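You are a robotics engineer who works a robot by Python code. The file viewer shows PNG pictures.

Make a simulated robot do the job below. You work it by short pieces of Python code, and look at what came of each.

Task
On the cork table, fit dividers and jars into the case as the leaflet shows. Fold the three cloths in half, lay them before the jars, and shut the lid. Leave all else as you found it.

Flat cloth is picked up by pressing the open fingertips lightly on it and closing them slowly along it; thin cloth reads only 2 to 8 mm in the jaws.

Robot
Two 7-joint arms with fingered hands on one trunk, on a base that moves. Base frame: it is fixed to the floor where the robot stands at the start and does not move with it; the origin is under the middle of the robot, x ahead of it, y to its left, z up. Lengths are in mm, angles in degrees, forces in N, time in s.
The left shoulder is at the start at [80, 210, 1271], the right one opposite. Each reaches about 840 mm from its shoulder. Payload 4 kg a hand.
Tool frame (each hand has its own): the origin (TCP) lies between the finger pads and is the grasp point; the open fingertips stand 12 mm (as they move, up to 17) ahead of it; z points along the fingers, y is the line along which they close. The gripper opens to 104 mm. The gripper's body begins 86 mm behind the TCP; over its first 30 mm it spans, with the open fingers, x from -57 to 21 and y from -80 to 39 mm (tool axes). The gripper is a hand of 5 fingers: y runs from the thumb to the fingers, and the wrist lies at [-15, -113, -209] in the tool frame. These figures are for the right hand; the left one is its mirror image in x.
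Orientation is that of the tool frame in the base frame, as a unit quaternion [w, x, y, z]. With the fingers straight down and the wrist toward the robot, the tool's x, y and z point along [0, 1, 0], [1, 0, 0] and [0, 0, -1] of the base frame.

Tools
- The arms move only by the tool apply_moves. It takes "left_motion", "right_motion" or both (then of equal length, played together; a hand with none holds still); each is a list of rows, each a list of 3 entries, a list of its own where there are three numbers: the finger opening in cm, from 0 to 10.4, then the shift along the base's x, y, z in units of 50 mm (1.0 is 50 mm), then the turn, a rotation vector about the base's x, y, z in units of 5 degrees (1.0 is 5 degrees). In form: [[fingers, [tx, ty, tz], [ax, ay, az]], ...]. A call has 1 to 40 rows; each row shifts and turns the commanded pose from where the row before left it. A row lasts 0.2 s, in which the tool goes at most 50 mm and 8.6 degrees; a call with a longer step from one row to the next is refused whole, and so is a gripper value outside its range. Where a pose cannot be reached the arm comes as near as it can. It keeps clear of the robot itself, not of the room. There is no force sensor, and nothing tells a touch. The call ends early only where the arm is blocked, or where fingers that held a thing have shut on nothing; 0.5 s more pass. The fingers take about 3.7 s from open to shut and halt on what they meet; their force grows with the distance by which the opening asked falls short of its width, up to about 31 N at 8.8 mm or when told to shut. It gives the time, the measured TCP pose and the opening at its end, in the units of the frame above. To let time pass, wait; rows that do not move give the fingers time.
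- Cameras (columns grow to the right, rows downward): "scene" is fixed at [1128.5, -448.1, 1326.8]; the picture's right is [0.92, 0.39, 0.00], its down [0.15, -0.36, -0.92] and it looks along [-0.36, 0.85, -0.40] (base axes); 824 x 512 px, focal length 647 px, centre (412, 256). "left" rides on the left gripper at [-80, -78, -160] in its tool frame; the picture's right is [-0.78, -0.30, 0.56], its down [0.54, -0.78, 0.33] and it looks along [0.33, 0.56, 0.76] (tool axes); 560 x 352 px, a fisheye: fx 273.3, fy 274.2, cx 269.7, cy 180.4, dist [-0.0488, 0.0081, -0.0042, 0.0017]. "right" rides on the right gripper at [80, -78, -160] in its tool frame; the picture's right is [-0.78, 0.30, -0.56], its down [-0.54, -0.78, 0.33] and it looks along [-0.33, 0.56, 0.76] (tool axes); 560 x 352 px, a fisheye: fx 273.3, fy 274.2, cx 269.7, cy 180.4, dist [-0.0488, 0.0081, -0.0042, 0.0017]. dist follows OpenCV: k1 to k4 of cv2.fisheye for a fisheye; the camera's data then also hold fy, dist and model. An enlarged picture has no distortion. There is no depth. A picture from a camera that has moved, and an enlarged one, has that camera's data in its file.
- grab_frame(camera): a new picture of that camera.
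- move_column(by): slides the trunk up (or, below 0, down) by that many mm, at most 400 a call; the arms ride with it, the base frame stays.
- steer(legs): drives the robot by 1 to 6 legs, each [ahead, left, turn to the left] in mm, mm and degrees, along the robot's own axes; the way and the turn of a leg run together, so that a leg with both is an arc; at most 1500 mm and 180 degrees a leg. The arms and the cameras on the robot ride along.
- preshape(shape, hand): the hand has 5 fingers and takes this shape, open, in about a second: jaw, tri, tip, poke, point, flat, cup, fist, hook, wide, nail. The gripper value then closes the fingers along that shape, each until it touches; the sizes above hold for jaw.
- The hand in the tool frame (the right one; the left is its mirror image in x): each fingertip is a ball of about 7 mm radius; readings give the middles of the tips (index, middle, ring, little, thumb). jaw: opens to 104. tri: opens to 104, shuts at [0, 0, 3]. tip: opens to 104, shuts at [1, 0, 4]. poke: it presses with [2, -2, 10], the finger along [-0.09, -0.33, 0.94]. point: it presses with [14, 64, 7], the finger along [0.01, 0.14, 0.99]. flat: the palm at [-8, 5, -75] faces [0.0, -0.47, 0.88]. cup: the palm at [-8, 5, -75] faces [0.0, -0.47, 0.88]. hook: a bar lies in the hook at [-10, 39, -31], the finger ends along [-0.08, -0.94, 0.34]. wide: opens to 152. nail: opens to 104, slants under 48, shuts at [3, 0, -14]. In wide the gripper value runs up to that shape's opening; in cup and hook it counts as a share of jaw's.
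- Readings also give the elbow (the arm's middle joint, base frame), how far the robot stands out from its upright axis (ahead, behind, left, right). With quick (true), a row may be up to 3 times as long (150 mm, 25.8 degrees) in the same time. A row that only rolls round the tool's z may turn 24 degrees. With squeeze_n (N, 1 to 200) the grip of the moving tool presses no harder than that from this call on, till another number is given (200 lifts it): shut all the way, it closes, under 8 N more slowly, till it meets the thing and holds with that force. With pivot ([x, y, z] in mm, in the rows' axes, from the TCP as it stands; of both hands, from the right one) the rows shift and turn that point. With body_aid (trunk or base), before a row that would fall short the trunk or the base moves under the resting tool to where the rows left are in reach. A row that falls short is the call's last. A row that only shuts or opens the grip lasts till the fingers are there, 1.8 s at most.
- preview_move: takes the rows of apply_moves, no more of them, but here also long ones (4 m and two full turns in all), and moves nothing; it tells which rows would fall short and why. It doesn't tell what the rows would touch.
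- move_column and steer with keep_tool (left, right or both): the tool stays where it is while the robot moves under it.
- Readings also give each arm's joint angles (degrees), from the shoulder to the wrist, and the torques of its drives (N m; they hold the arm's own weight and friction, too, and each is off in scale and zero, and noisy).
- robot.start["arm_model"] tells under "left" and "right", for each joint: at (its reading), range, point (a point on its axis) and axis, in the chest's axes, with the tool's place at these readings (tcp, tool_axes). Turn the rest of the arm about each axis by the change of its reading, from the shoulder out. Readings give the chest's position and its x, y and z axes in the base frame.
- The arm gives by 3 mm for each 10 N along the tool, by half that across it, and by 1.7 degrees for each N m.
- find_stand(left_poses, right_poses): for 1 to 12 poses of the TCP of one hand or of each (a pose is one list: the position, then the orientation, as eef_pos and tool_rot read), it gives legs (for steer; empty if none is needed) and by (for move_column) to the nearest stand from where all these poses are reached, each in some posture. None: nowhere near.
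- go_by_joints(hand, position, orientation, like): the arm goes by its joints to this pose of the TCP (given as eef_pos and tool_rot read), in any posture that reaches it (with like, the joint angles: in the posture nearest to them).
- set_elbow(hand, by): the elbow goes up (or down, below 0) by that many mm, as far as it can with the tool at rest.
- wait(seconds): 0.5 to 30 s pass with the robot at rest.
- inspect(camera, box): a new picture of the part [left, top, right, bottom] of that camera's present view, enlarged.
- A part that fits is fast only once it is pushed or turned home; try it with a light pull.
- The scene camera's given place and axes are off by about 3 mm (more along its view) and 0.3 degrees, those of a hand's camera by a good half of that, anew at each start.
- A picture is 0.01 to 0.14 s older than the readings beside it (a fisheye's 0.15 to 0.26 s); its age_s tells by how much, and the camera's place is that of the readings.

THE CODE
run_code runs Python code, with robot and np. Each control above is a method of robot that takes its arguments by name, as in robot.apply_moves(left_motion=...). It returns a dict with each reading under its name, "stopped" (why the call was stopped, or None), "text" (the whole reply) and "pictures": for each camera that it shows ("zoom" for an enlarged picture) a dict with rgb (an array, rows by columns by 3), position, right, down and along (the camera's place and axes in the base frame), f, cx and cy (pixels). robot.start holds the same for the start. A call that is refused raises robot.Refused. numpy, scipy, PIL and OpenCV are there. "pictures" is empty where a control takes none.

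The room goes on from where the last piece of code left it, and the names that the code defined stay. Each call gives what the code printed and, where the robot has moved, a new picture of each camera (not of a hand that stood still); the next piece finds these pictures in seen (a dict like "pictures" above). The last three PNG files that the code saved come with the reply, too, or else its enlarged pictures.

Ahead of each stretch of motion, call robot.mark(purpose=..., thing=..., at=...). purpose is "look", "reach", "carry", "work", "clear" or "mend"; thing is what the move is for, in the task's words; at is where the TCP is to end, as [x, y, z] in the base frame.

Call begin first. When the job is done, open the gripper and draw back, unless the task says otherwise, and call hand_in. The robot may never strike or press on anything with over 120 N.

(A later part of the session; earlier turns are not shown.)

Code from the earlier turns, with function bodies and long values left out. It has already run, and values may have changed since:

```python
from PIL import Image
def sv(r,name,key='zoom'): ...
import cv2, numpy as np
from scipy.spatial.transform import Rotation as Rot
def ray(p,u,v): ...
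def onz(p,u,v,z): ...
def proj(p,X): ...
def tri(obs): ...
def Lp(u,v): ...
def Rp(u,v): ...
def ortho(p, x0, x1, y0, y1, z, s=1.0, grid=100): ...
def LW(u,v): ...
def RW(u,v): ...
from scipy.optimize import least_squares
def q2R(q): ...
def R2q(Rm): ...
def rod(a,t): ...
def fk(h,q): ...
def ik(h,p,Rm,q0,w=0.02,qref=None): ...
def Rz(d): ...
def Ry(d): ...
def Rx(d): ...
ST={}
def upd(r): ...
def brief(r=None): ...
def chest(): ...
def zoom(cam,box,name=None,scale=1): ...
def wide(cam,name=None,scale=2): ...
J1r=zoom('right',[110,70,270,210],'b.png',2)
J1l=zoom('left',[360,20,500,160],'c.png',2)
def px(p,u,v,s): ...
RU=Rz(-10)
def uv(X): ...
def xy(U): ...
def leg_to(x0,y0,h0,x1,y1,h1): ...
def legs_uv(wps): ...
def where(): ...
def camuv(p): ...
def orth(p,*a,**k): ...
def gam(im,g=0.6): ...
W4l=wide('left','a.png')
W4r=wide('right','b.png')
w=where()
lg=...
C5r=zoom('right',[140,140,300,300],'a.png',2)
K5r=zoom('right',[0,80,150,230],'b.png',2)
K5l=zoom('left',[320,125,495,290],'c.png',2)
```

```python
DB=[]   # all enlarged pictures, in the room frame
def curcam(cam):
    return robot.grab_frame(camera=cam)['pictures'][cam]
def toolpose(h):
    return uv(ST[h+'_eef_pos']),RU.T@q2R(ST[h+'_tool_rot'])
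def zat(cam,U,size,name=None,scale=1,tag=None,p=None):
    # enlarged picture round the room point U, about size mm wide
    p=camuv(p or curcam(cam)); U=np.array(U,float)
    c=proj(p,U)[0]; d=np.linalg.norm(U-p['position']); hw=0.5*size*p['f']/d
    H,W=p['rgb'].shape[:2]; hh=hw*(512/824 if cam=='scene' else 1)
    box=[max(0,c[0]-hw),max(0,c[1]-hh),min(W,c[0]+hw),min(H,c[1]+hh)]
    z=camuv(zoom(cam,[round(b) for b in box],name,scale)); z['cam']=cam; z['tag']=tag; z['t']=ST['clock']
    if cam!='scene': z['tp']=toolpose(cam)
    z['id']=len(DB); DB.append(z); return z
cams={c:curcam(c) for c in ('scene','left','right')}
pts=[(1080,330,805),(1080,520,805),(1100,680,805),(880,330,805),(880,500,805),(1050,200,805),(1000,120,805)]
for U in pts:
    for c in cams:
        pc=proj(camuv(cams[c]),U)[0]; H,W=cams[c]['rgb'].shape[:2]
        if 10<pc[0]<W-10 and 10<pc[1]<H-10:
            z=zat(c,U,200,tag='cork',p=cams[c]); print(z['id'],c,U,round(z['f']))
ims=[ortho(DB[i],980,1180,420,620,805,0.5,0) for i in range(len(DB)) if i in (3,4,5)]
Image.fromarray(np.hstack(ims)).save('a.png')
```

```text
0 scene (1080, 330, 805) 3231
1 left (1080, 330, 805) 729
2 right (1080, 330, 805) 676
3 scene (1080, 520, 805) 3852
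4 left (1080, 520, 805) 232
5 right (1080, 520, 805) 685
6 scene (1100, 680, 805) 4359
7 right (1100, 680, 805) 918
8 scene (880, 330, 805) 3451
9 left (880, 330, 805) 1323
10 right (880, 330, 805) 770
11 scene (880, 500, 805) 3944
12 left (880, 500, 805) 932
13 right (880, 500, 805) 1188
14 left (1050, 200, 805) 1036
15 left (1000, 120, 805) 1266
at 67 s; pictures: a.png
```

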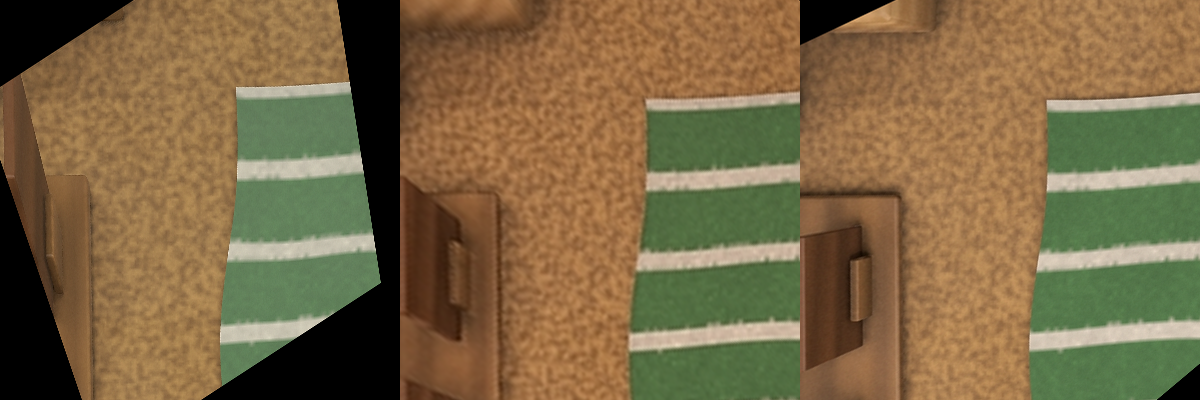

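```python
CAL=dict(scene=np.zeros(6),left=np.zeros(6),right=np.zeros(6)); PER={}; ZT=805.
def cor(p,cal=None,per=None):
    cal=cal or CAL; per=PER if per is None else per
    q=dict(p); c=cal[p['cam']]
    A=np.stack([p['right'],p['down'],p['along']],1)
    pos=p['position']+A@c[:3]; A=A@Rot.from_rotvec(np.radians(c[3:])).as_matrix()
    e=per.get((p['cam'],p['t']))
    if e is not None:
        dR=Rot.from_rotvec(np.radians(e[3:])).as_matrix(); t0=p['tp'][0]
        pos=t0+dR@(pos-t0)+e[:3]; A=dR@A
    q['position']=pos; q['right'],q['down'],q['along']=A.T
    return q
def rays(p,UV):
    d=np.stack([(UV[:,0]-p['cx'])/p['f'],(UV[:,1]-p['cy'])/p['f'],np.ones(len(UV))],1)@np.stack([p['right'],p['down'],p['along']])
    return d/np.linalg.norm(d,axis=1)[:,None]
def onzs(p,UV,z):
    d=rays(p,UV); return p['position']+d*((z-p['position'][2])/d[:,2])[:,None]
def hp(im):
    g=np.log(cv2.cvtColor(im,cv2.COLOR_RGB2GRAY).astype('f4')+5)
    return cv2.GaussianBlur(g,(0,0),1.2)-cv2.GaussianBlur(g,(0,0),6)
def corkmask(im):
    h=cv2.cvtColor(cv2.GaussianBlur(im,(0,0),2),cv2.COLOR_RGB2HSV)
    return (h[...,0]>8)&(h[...,0]<22)&(h[...,1]>80)&(h[...,2]>70)
U0,U1,V0,V1=600,1400,-60,980
def prep(p):
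    q=cor(p); im=ortho(q,U0,U1,V0,V1,ZT,0.5,0)
    return dict(q=q,hp=hp(im),ok=cv2.erode(corkmask(im).astype('u1'),np.ones((57,57),'u1')),valid=im.sum(2)>0)
MATCH=[]
def match(ids_new,ids_all,srch=24):
    pr={i:prep(DB[i]) for i in set(ids_all)|set(ids_new)}; n=0; done=set()
    for i in ids_new:
        for j in ids_all:
            if (j,i) in done or (DB[i]['cam']==DB[j]['cam'] and (DB[i]['cam']=='scene' or DB[i]['t']==DB[j]['t'])): continue
            done.add((i,j)); a,b=pr[i],pr[j]; both=a['ok']&b['ok']; A=[];B=[]
            for r in range(60,both.shape[0]-60,44):
                for c in range(60,both.shape[1]-60,44):
                    if not both[r,c]: continue
                    T=a['hp'][r-28:r+29,c-28:c+29]; I=b['hp'][r-28-srch:r+29+srch,c-28-srch:c+29+srch]
                    m=cv2.matchTemplate(I,T,cv2.TM_CCOEFF_NORMED); _,mx,_,(x,y)=cv2.minMaxLoc(m)
                    if mx<0.72 or x in(0,2*srch) or y in(0,2*srch): continue
                    m2=m.copy(); m2[max(0,y-6):y+7,max(0,x-6):x+7]=-1
                    if m2.max()>mx-0.25: continue
                    dx=x-srch+0.5*(m[y,x-1]-m[y,x+1])/(m[y,x-1]-2*mx+m[y,x+1]); dy=y-srch+0.5*(m[y-1,x]-m[y+1,x])/(m[y-1,x]-2*mx+m[y+1,x])
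                    A.append([U0+c*.5,V1-r*.5,ZT]); B.append([U0+(c+dx)*.5,V1-(r+dy)*.5,ZT])
            if A: MATCH.append((i,j,proj(a['q'],A),proj(b['q'],B))); n+=len(A)
    return n
PTS=[]  # off-plane points: list of [(id,u,v),...]
def bundle(verbose=True):
    global ZT
    keys=sorted({(DB[i]['cam'],DB[i]['t']) for m in MATCH for i in m[:2] if DB[i]['cam']!='scene'}|{(DB[o[0]]['cam'],DB[o[0]]['t']) for P in PTS for o in P if DB[o[0]]['cam']!='scene'})
    ids=sorted({i for m in MATCH for i in m[:2]}|{o[0] for P in PTS for o in P})
    def un(x): return dict(scene=x[1:7],left=x[7:13],right=x[13:19]),{k:x[19+6*n:25+6*n] for n,k in enumerate(keys)}
    sig=np.concatenate([[3,3,5,.3,.3,.3],[1.7,1.7,2.5,.18,.18,.18]*2,[.6,.6,.6,.08,.08,.08]*len(keys)])
    def f(x,data=False):
        cal,per=un(x); C={i:cor(DB[i],cal,per) for i in ids}; out=[]
        for i,j,a,b in MATCH: out.append(((onzs(C[i],a,x[0])-onzs(C[j],b,x[0]))[:,:2]/0.3/max(1,(len(a)/8)**.5)).ravel())
        for P in PTS:
            obs=[(C[i],u,v) for i,u,v in P]; X,_=tri(obs)
            for p,u,v in obs: out.append((proj(p,X)[0]-[u,v])*np.linalg.norm(X-p['position'])/p['f']/0.4)
        return np.concatenate(out+([] if data else [x[1:]/sig]))
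    x0=np.concatenate([[ZT],CAL['scene'],CAL['left'],CAL['right']]+[PER.get(k,np.zeros(6)) for k in keys])
    s=least_squares(f,x0,loss='soft_l1',x_scale=np.concatenate([[1],sig]),max_nfev=25)
    cal,per=un(s.x); CAL.update(cal); PER.update(per); ZT=float(s.x[0])
    if verbose:
        cov=np.sqrt(np.diag(np.linalg.inv(s.jac.T@s.jac)))
        print('ZT',round(ZT,2),'+-',round(cov[0],2),'median res',np.median(np.abs(f(s.x,True))).round(2))
        for k in CAL: print(k,CAL[k].round(2).tolist())
        for k in keys[-8:] if len(keys)>8 else keys: print(k,PER[k].round(2).tolist())
def add(p,cam,t,tp):
    z=camuv(p); z.update(cam=cam,t=t,tp=tp,id=len(DB),tag=None); DB.append(z); return z
C5r=add(C5r,'right',ST['clock'],toolpose('right')); K5r=add(K5r,'right',ST['clock'],toolpose('right')); K5l=add(K5l,'left',ST['clock'],toolpose('left'))
J1r=add(J1r,'right',11.4,(uv([431.9,-197.7,1140.0]),None)); J1l=add(J1l,'left',11.4,(uv([431.8,201.2,1139.4]),None))
for U in [(700,100,805),(720,130,805)]:
    zat('scene',U,200,tag='cork')
import time; t0=time.time()
print(match(list(range(len(DB))),list(range(len(DB)))),time.time()-t0)
print([(m[0],m[1],len(m[2])) for m in MATCH])
bundle()
```

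```text
1035 7.217785596847534
[(0, 1, 14), (0, 2, 9), (0, 4, 15), (0, 5, 10), (0, 17, 15), (0, 18, 15), (1, 2, 17), (1, 3, 4), (1, 5, 11), (1, 10, 1), (1, 17, 25), (1, 19, 3), (2, 4, 19), (2, 8, 3), (2, 9, 3), (2, 14, 7), (2, 18, 20), (3, 4, 23), (3, 5, 21), (3, 7, 7), (3, 17, 20), (3, 18, 11), (4, 5, 34), (4, 6, 9), (4, 7, 14), (4, 8, 15), (4, 10, 22), (4, 11, 11), (4, 13, 12), (4, 16, 5), (4, 17, 97), (4, 19, 43), (4, 20, 19), (5, 6, 6), (5, 18, 18), (6, 7, 19), (6, 16, 13), (6, 17, 4), (8, 9, 13), (8, 10, 11), (8, 12, 2), (8, 13, 1), (8, 17, 11), (8, 18, 14), (9, 10, 19), (9, 11, 3), (9, 13, 4), (9, 17, 19), (10, 11, 3), (10, 12, 3), (10, 18, 21), (11, 12, 11), (11, 13, 7), (11, 16, 1), (11, 17, 7), (11, 18, 11), (12, 13, 13), (12, 16, 2), (12, 17, 11), (13, 18, 12), (14, 17, 13), (14, 19, 12), (15, 17, 12), (15, 19, 27), (15, 20, 11), (16, 18, 3), (17, 18, 62), (17, 19, 20), (17, 20, 9), (18, 19, 7), (19, 20, 46)]
ZT 801.13 +- 1.84 median res 0.19
scene [1.65, 0.21, 2.49, -0.25, 0.13, 0.41]
left [0.37, -0.31, 1.65, -0.0, 0.03, 0.09]
right [0.26, -1.54, 0.47, -0.11, -0.05, -0.1]
('left', 11.4) [-0.19, -0.39, -0.05, -0.05, -0.01, -0.01]
('left', 67.3) [-0.38, -0.28, -0.01, -0.07, -0.02, 0.0]
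('right', 11.4) [0.3, 0.37, -0.06, -0.29, 0.3, -0.01]
('right', 67.3) [0.22, 0.23, 0.14, -0.07, 0.09, 0.01]
at 67 s; pictures: 062_zoom.png, 064_zoom.png
```

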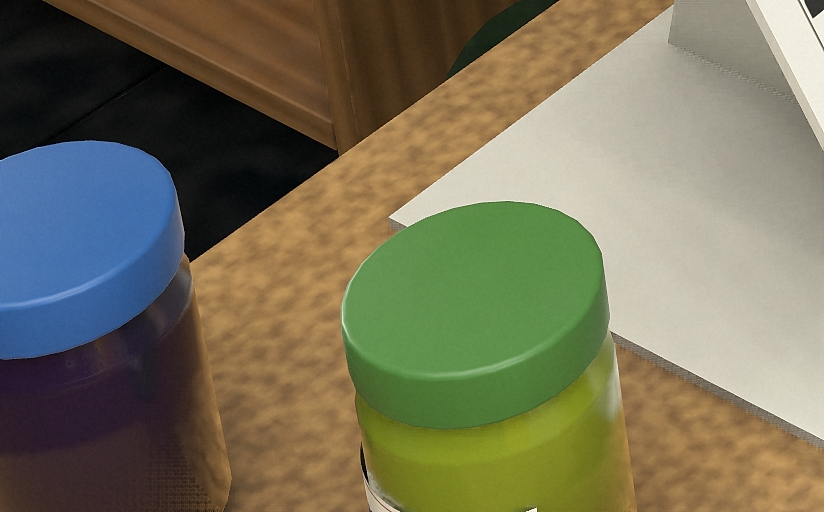

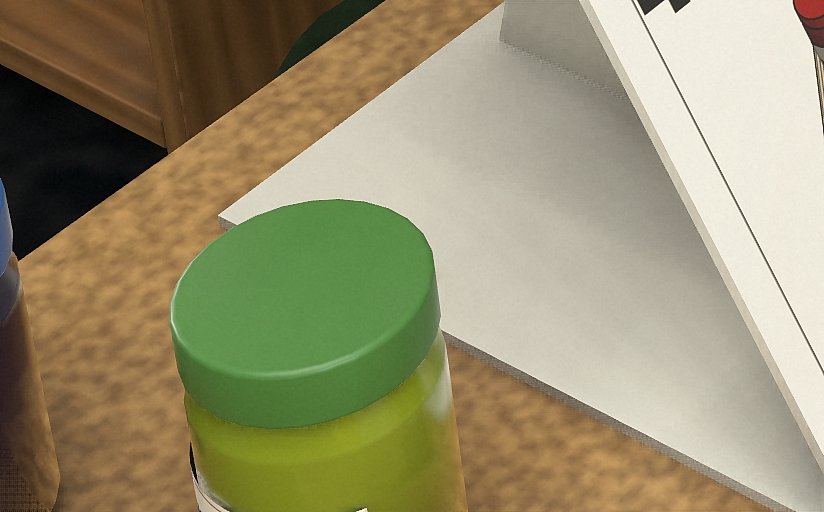

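```python
Zs1=zat('scene',(800,690,835),170,'a.png',1.5); Zs2=zat('scene',(820,890,835),200,'b.png',1.5); Zs3=zat('scene',(1030,640,830),200,'c.png',1.5); Zs4=zat('scene',(1020,900,835),200)
print(Zs1['id'],Zs2['id'],Zs3['id'],Zs4['id'])
```

```text
23 24 25 26
at 67 s; pictures: a.png, b.png, c.png
```

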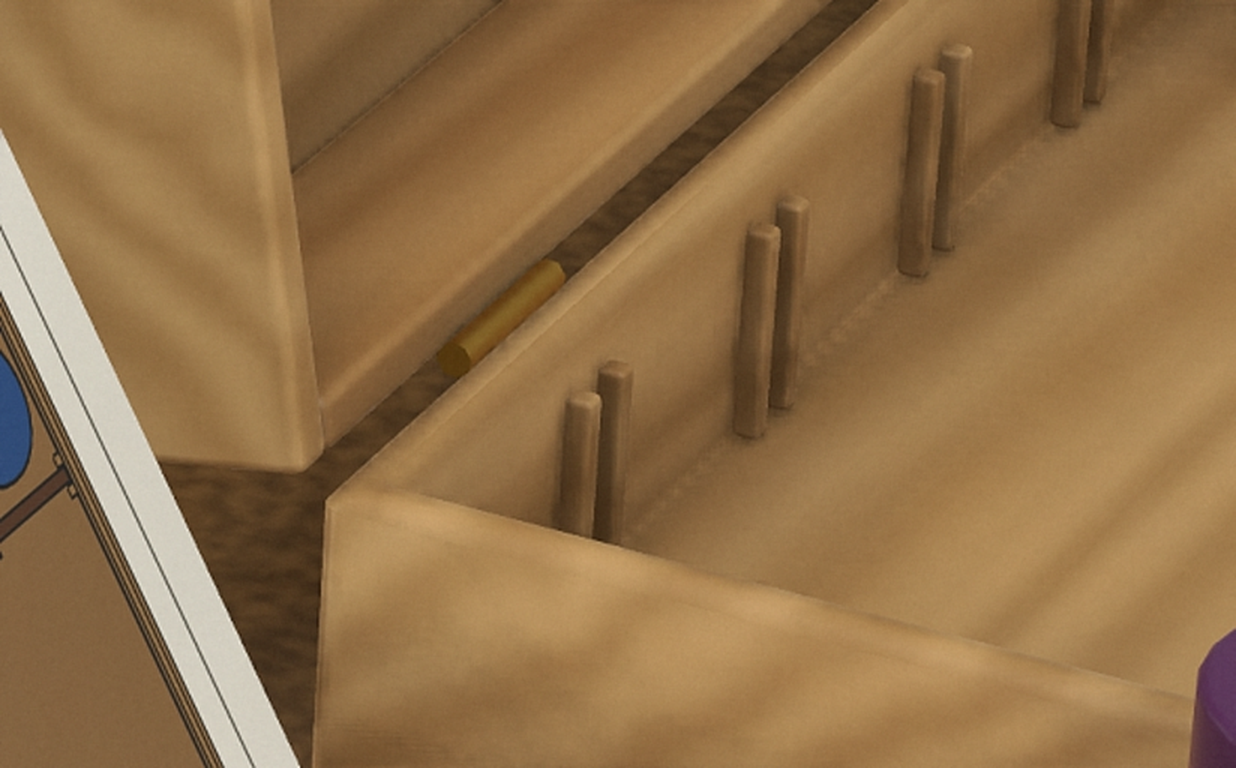

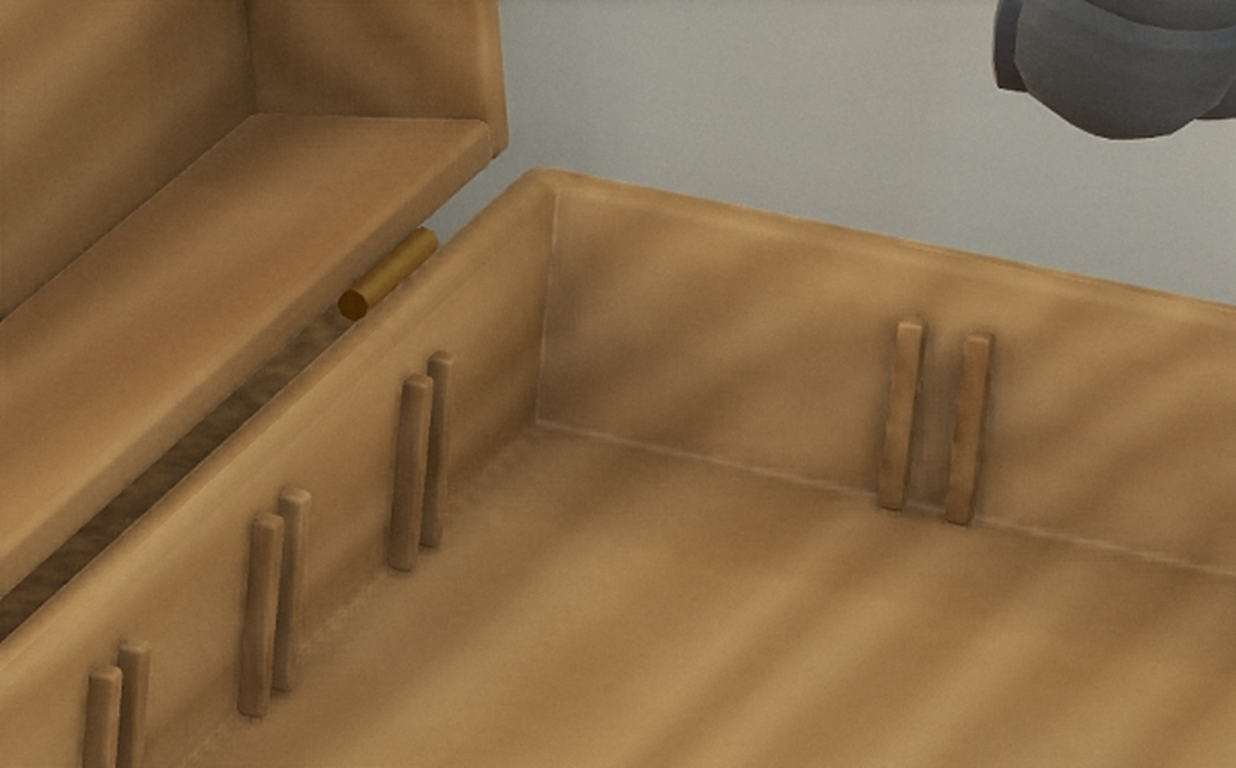

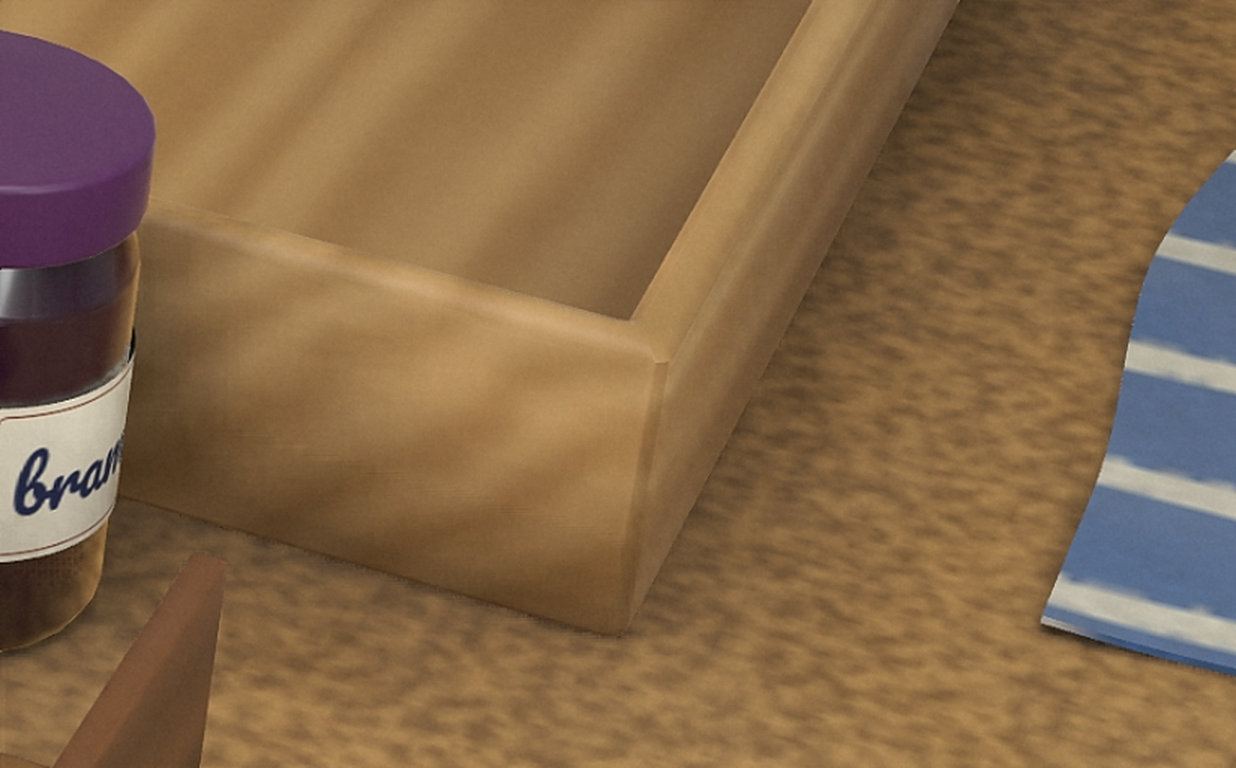

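```python
Zr1=zat('right',(800,680,835),170,'a.png',2); Zr2=zat('right',(800,850,835),190,'b.png',2); Zr3=zat('right',(1000,640,830),150,'c.png',2)
print(Zr1['id'],Zr2['id'],Zr3['id'])
```

```text
27 28 29
at 67 s; pictures: a.png, b.png, c.png
```

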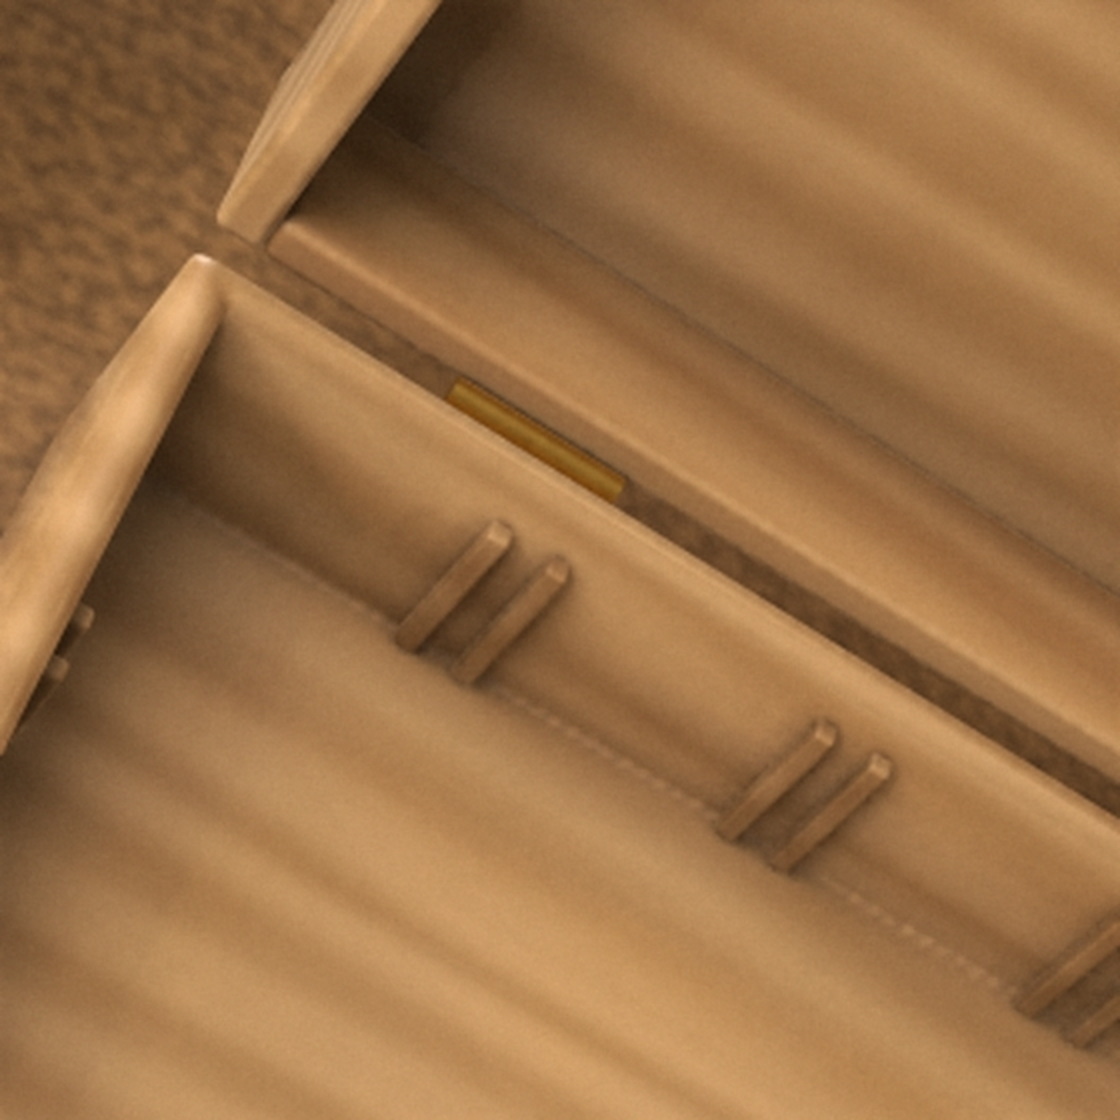

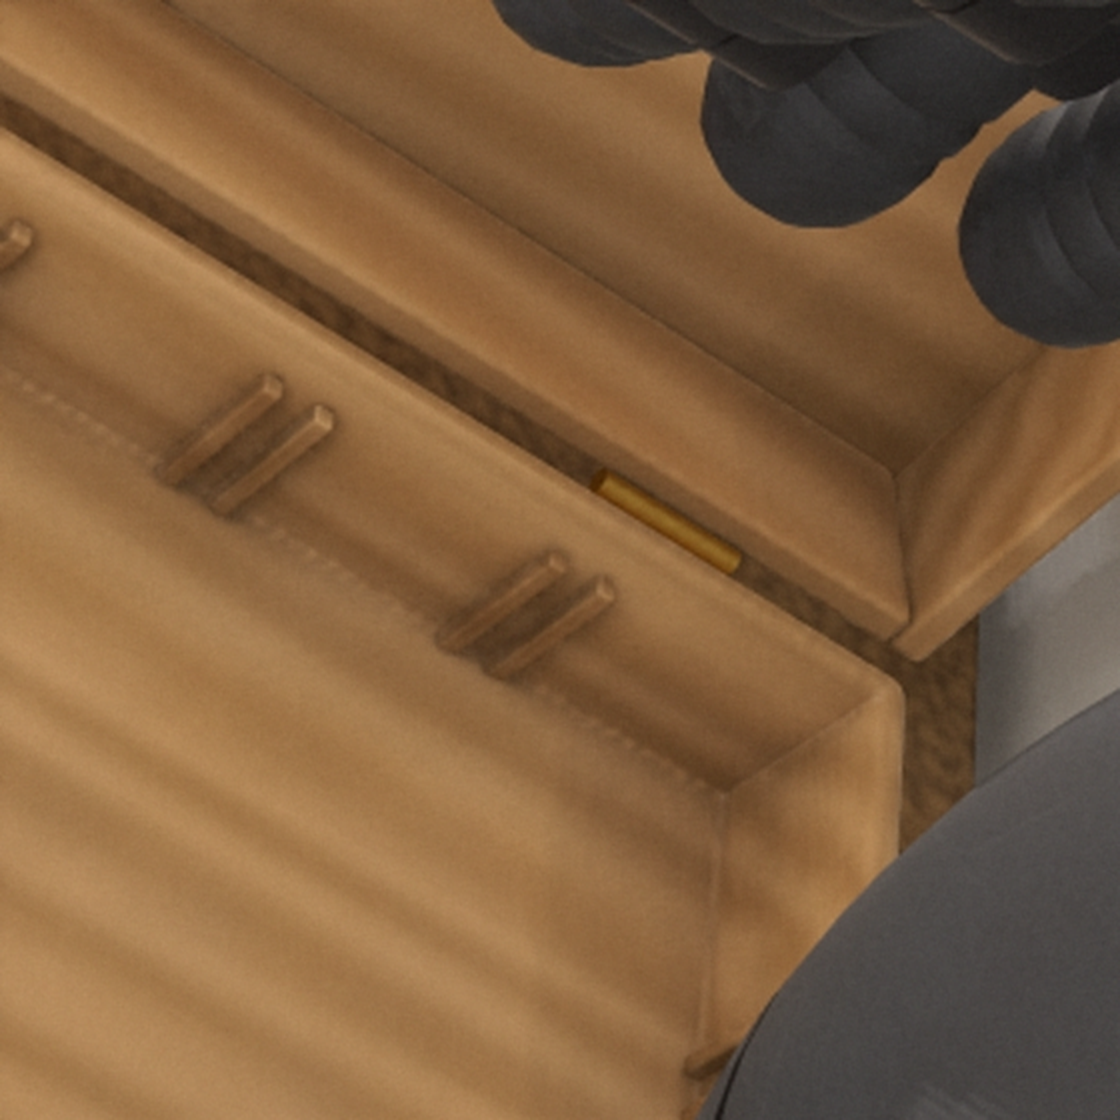

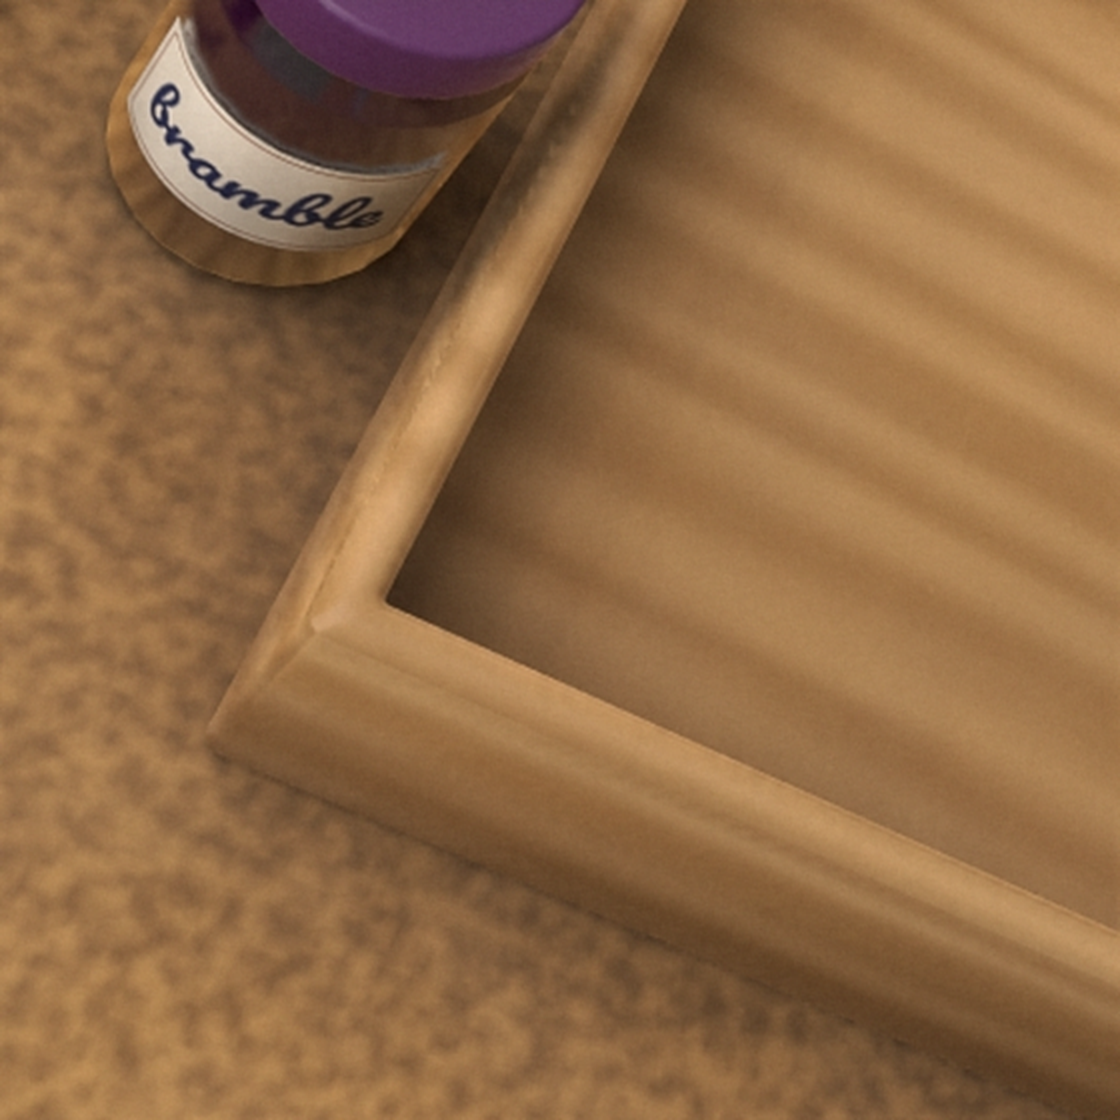

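```python
np.set_printoptions(precision=2,suppress=True,linewidth=170)
def ob(z,u,v,s): return (z['id'],(u+.5)/s-.5,(v+.5)/s-.5)
def T(*obs): return tri([(cor(DB[i]),u,v) for i,u,v in obs])
F=dict(
 r1a=[ob(Zs1,583,399,1.5),ob(Zr1,498,535,2)], r1b=[ob(Zs1,615,367,1.5),ob(Zr1,558,570,2)],
 r2a=[ob(Zs1,764,229,1.5),ob(Zr1,824,733,2)], r2b=[ob(Zs1,793,202,1.5),ob(Zr1,880,767,2)],
 r3a=[ob(Zs2,268,519,1.5),ob(Zr2,270,386,2)], r3b=[ob(Zs2,295,494,1.5),ob(Zr2,321,418,2)],
 r4a=[ob(Zs2,417,381,1.5),ob(Zr2,556,564,2)], r4b=[ob(Zs2,442,357,1.5),ob(Zr2,603,590,2)],
 floorBR=[ob(Zs2,537,422,1.5),ob(Zr2,725,792,2)],
 h1=[ob(Zs1,455,358,1.5),ob(Zr1,457,392,2)], h2=[ob(Zs2,353,303,1.5),ob(Zr2,600,482,2)],
 topFL=[ob(Zs3,660,357,1.5),ob(Zr3,320,622,2)], inFL=[ob(Zs3,632,320,1.5),ob(Zr3,385,601,2)],
 topBL=[ob(Zs1,330,499,1.5),ob(Zr1,200,259,2)], topBR=[ob(Zs2,541,169,1.5),ob(Zr2,897,683,2)],
 lidin=[ob(Zs2,257,113,1.5),ob(Zr2,896,473,2)],
)
for k,o in F.items(): print(k,*T(*o))
PTS+= [F[k] for k in F if k[0] in 'rh' or k in('floorBR','lidin')]
bundle()
FX={k:T(*o)[0] for k,o in F.items()}
for k,o in F.items(): print(k,*T(*o))
zr=np.mean([FX[k][2] for k in FX if k[0]=='r'])
for n,o in dict(RRa=ob(Zs2,911,324,1.5),RRb=ob(Zs2,979,338,1.5),LRa=ob(Zr1,84,617,2),LRb=ob(Zr1,57,668,2)).items(): print(n,onz(cor(DB[o[0]]),o[1],o[2],zr))
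```

```text
r1a [810.13 663.33 840.26] [0.2, 0.2]
r1b [809.9  674.08 840.41] [0.2, 0.2]
r2a [809.87 723.97 840.65] [0.3, 0.3]
r2b [809.49 734.96 840.34] [0.2, 0.2]
r3a [809.26 784.79 840.62] [0.3, 0.3]
r3b [809.17 795.49 840.5 ] [0.4, 0.4]
r4a [808.41 846.51 839.74] [0.5, 0.5]
r4b [808.48 856.43 840.25] [0.4, 0.4]
floorBR [806.41 909.08 810.04] [0.4, 0.4]
h1 [798.84 646.46 850.51] [0.1, 0.1]
h2 [797.37 845.64 850.74] [0.2, 0.2]
topFL [1044.49  606.16  848.73] [0.0, 0.0]
inFL [1038.67  612.43  850.03] [0.1, 0.1]
topBL [801.73 603.94 848.78] [0.4, 0.4]
topBR [801.73 913.35 851.2 ] [0.3, 0.3]
lidin [755.39 909.13 852.54] [0.3, 0.3]
ZT 801.16 +- 1.86 median res 0.19
scene [1.57, 0.19, 2.58, -0.25, 0.14, 0.4]
left [0.37, -0.32, 1.7, -0.0, 0.03, 0.08]
right [0.25, -1.6, 0.48, -0.1, -0.04, -0.11]
('left', 11.4) [-0.2, -0.4, -0.06, -0.05, -0.01, -0.01]
('left', 67.3) [-0.39, -0.28, 0.01, -0.07, -0.01, 0.0]
('right', 11.4) [0.3, 0.38, -0.12, -0.28, 0.31, -0.01]
('right', 67.3) [0.22, 0.23, 0.2, -0.06, 0.09, 0.01]
r1a [810.05 663.35 840.3 ] [0.1, 0.1]
r1b [809.81 674.1  840.45] [0.2, 0.2]
r2a [809.77 724.   840.7 ] [0.2, 0.2]
r2b [809.4  734.99 840.38] [0.2, 0.2]
r3a [809.16 784.83 840.66] [0.3, 0.3]
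r3b [809.07 795.53 840.55] [0.3, 0.3]
r4a [808.31 846.56 839.78] [0.4, 0.4]
r4b [808.38 856.48 840.29] [0.3, 0.3]
floorBR [806.3  909.15 810.08] [0.4, 0.4]
h1 [798.75 646.48 850.55] [0.1, 0.1]
h2 [797.26 845.69 850.78] [0.2, 0.2]
topFL [1044.41  606.19  848.76] [0.0, 0.0]
inFL [1038.58  612.46  850.06] [0.1, 0.1]
topBL [801.65 603.96 848.82] [0.4, 0.4]
topBR [801.61 913.41 851.25] [0.3, 0.3]
lidin [755.28 909.18 852.59] [0.3, 0.3]
RRa [864.77 907.69 840.39]
RRb [875.43 907.81 840.39]
LRa [867.52 613.83 840.39]
LRb [878.05 613.74 840.39]
at 67 s; pictures: none, as the robot has not moved
```

```python
Ds1=zat('scene',(975,490,830),150,'a.png',1.5); Dl1=zat('left',(970,480,830),130,'b.png',2); Dr1=zat('right',(970,485,830),150,'c.png',2)
```

```text
at 67 s; pictures: a.png, b.png, c.png
```

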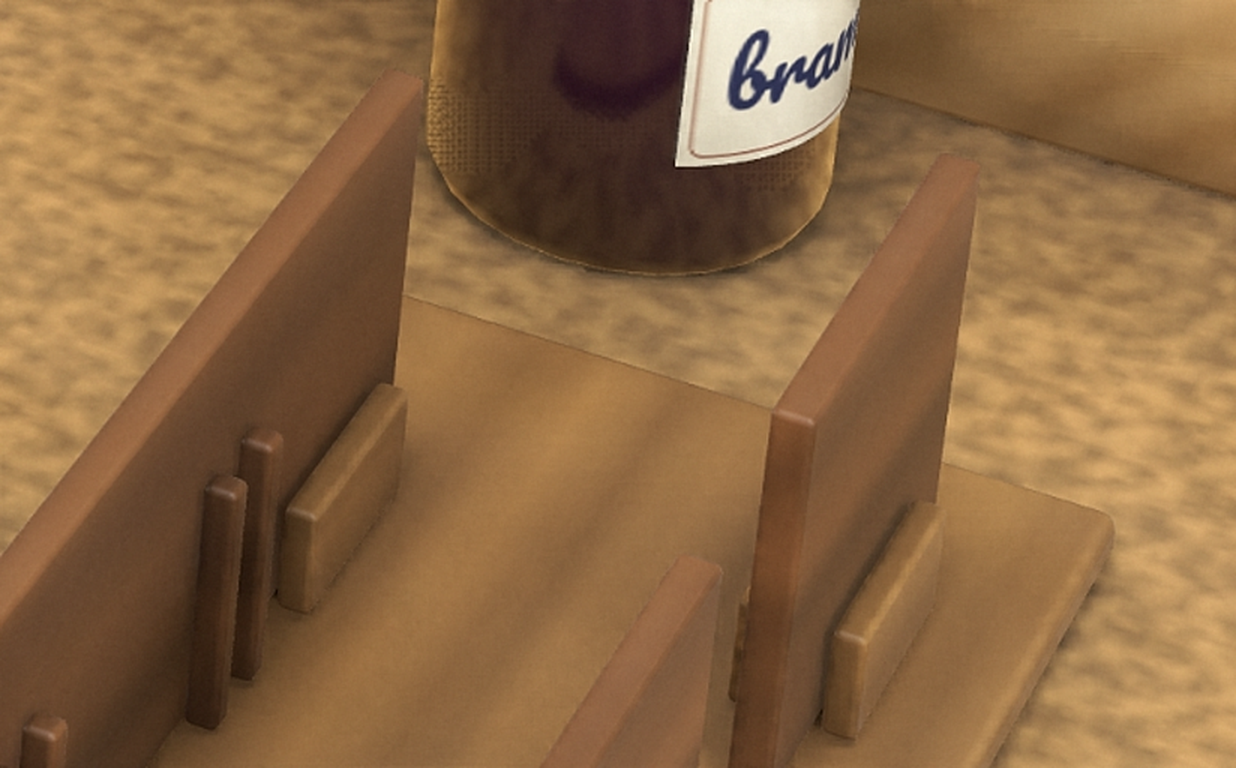

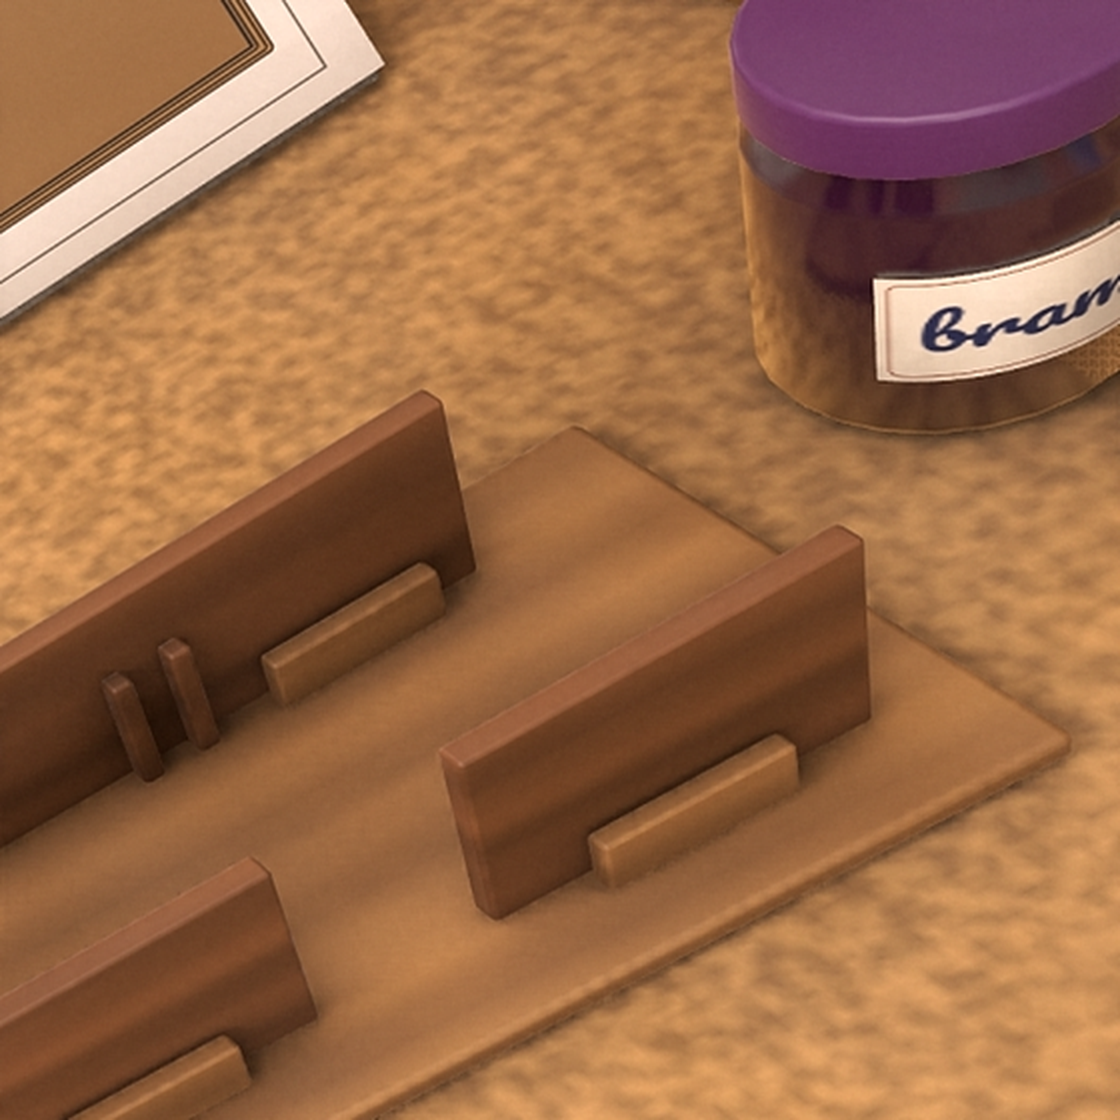

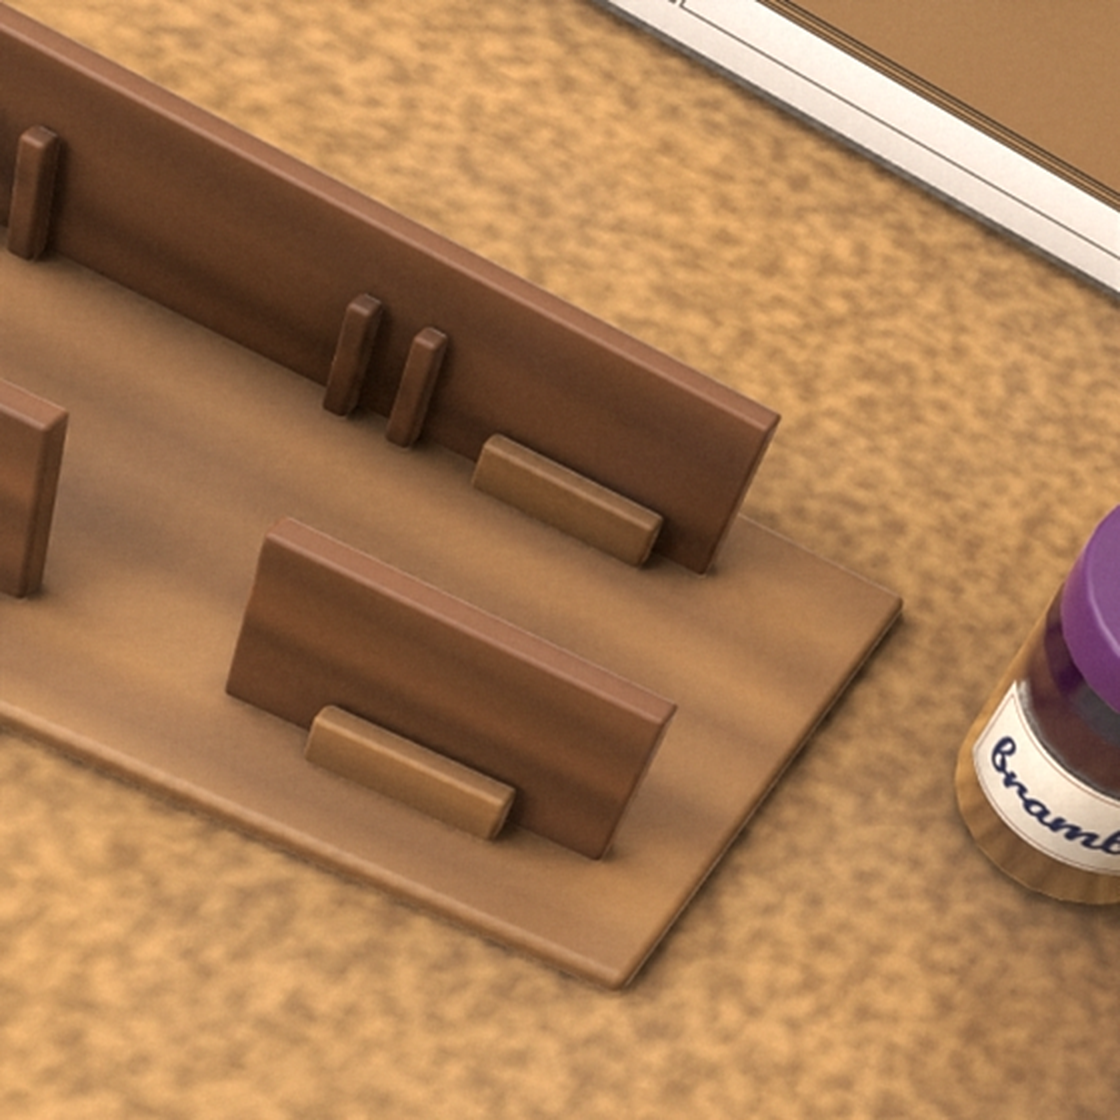

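```python
Ds2=zat('scene',(965,260,835),150,'a.png',1.5); Dl2=zat('left',(970,235,830),150,'b.png',2); Dr2=zat('right',(965,250,830),150,'c.png',2)
```

```text
at 67 s; pictures: a.png, b.png, c.png
```

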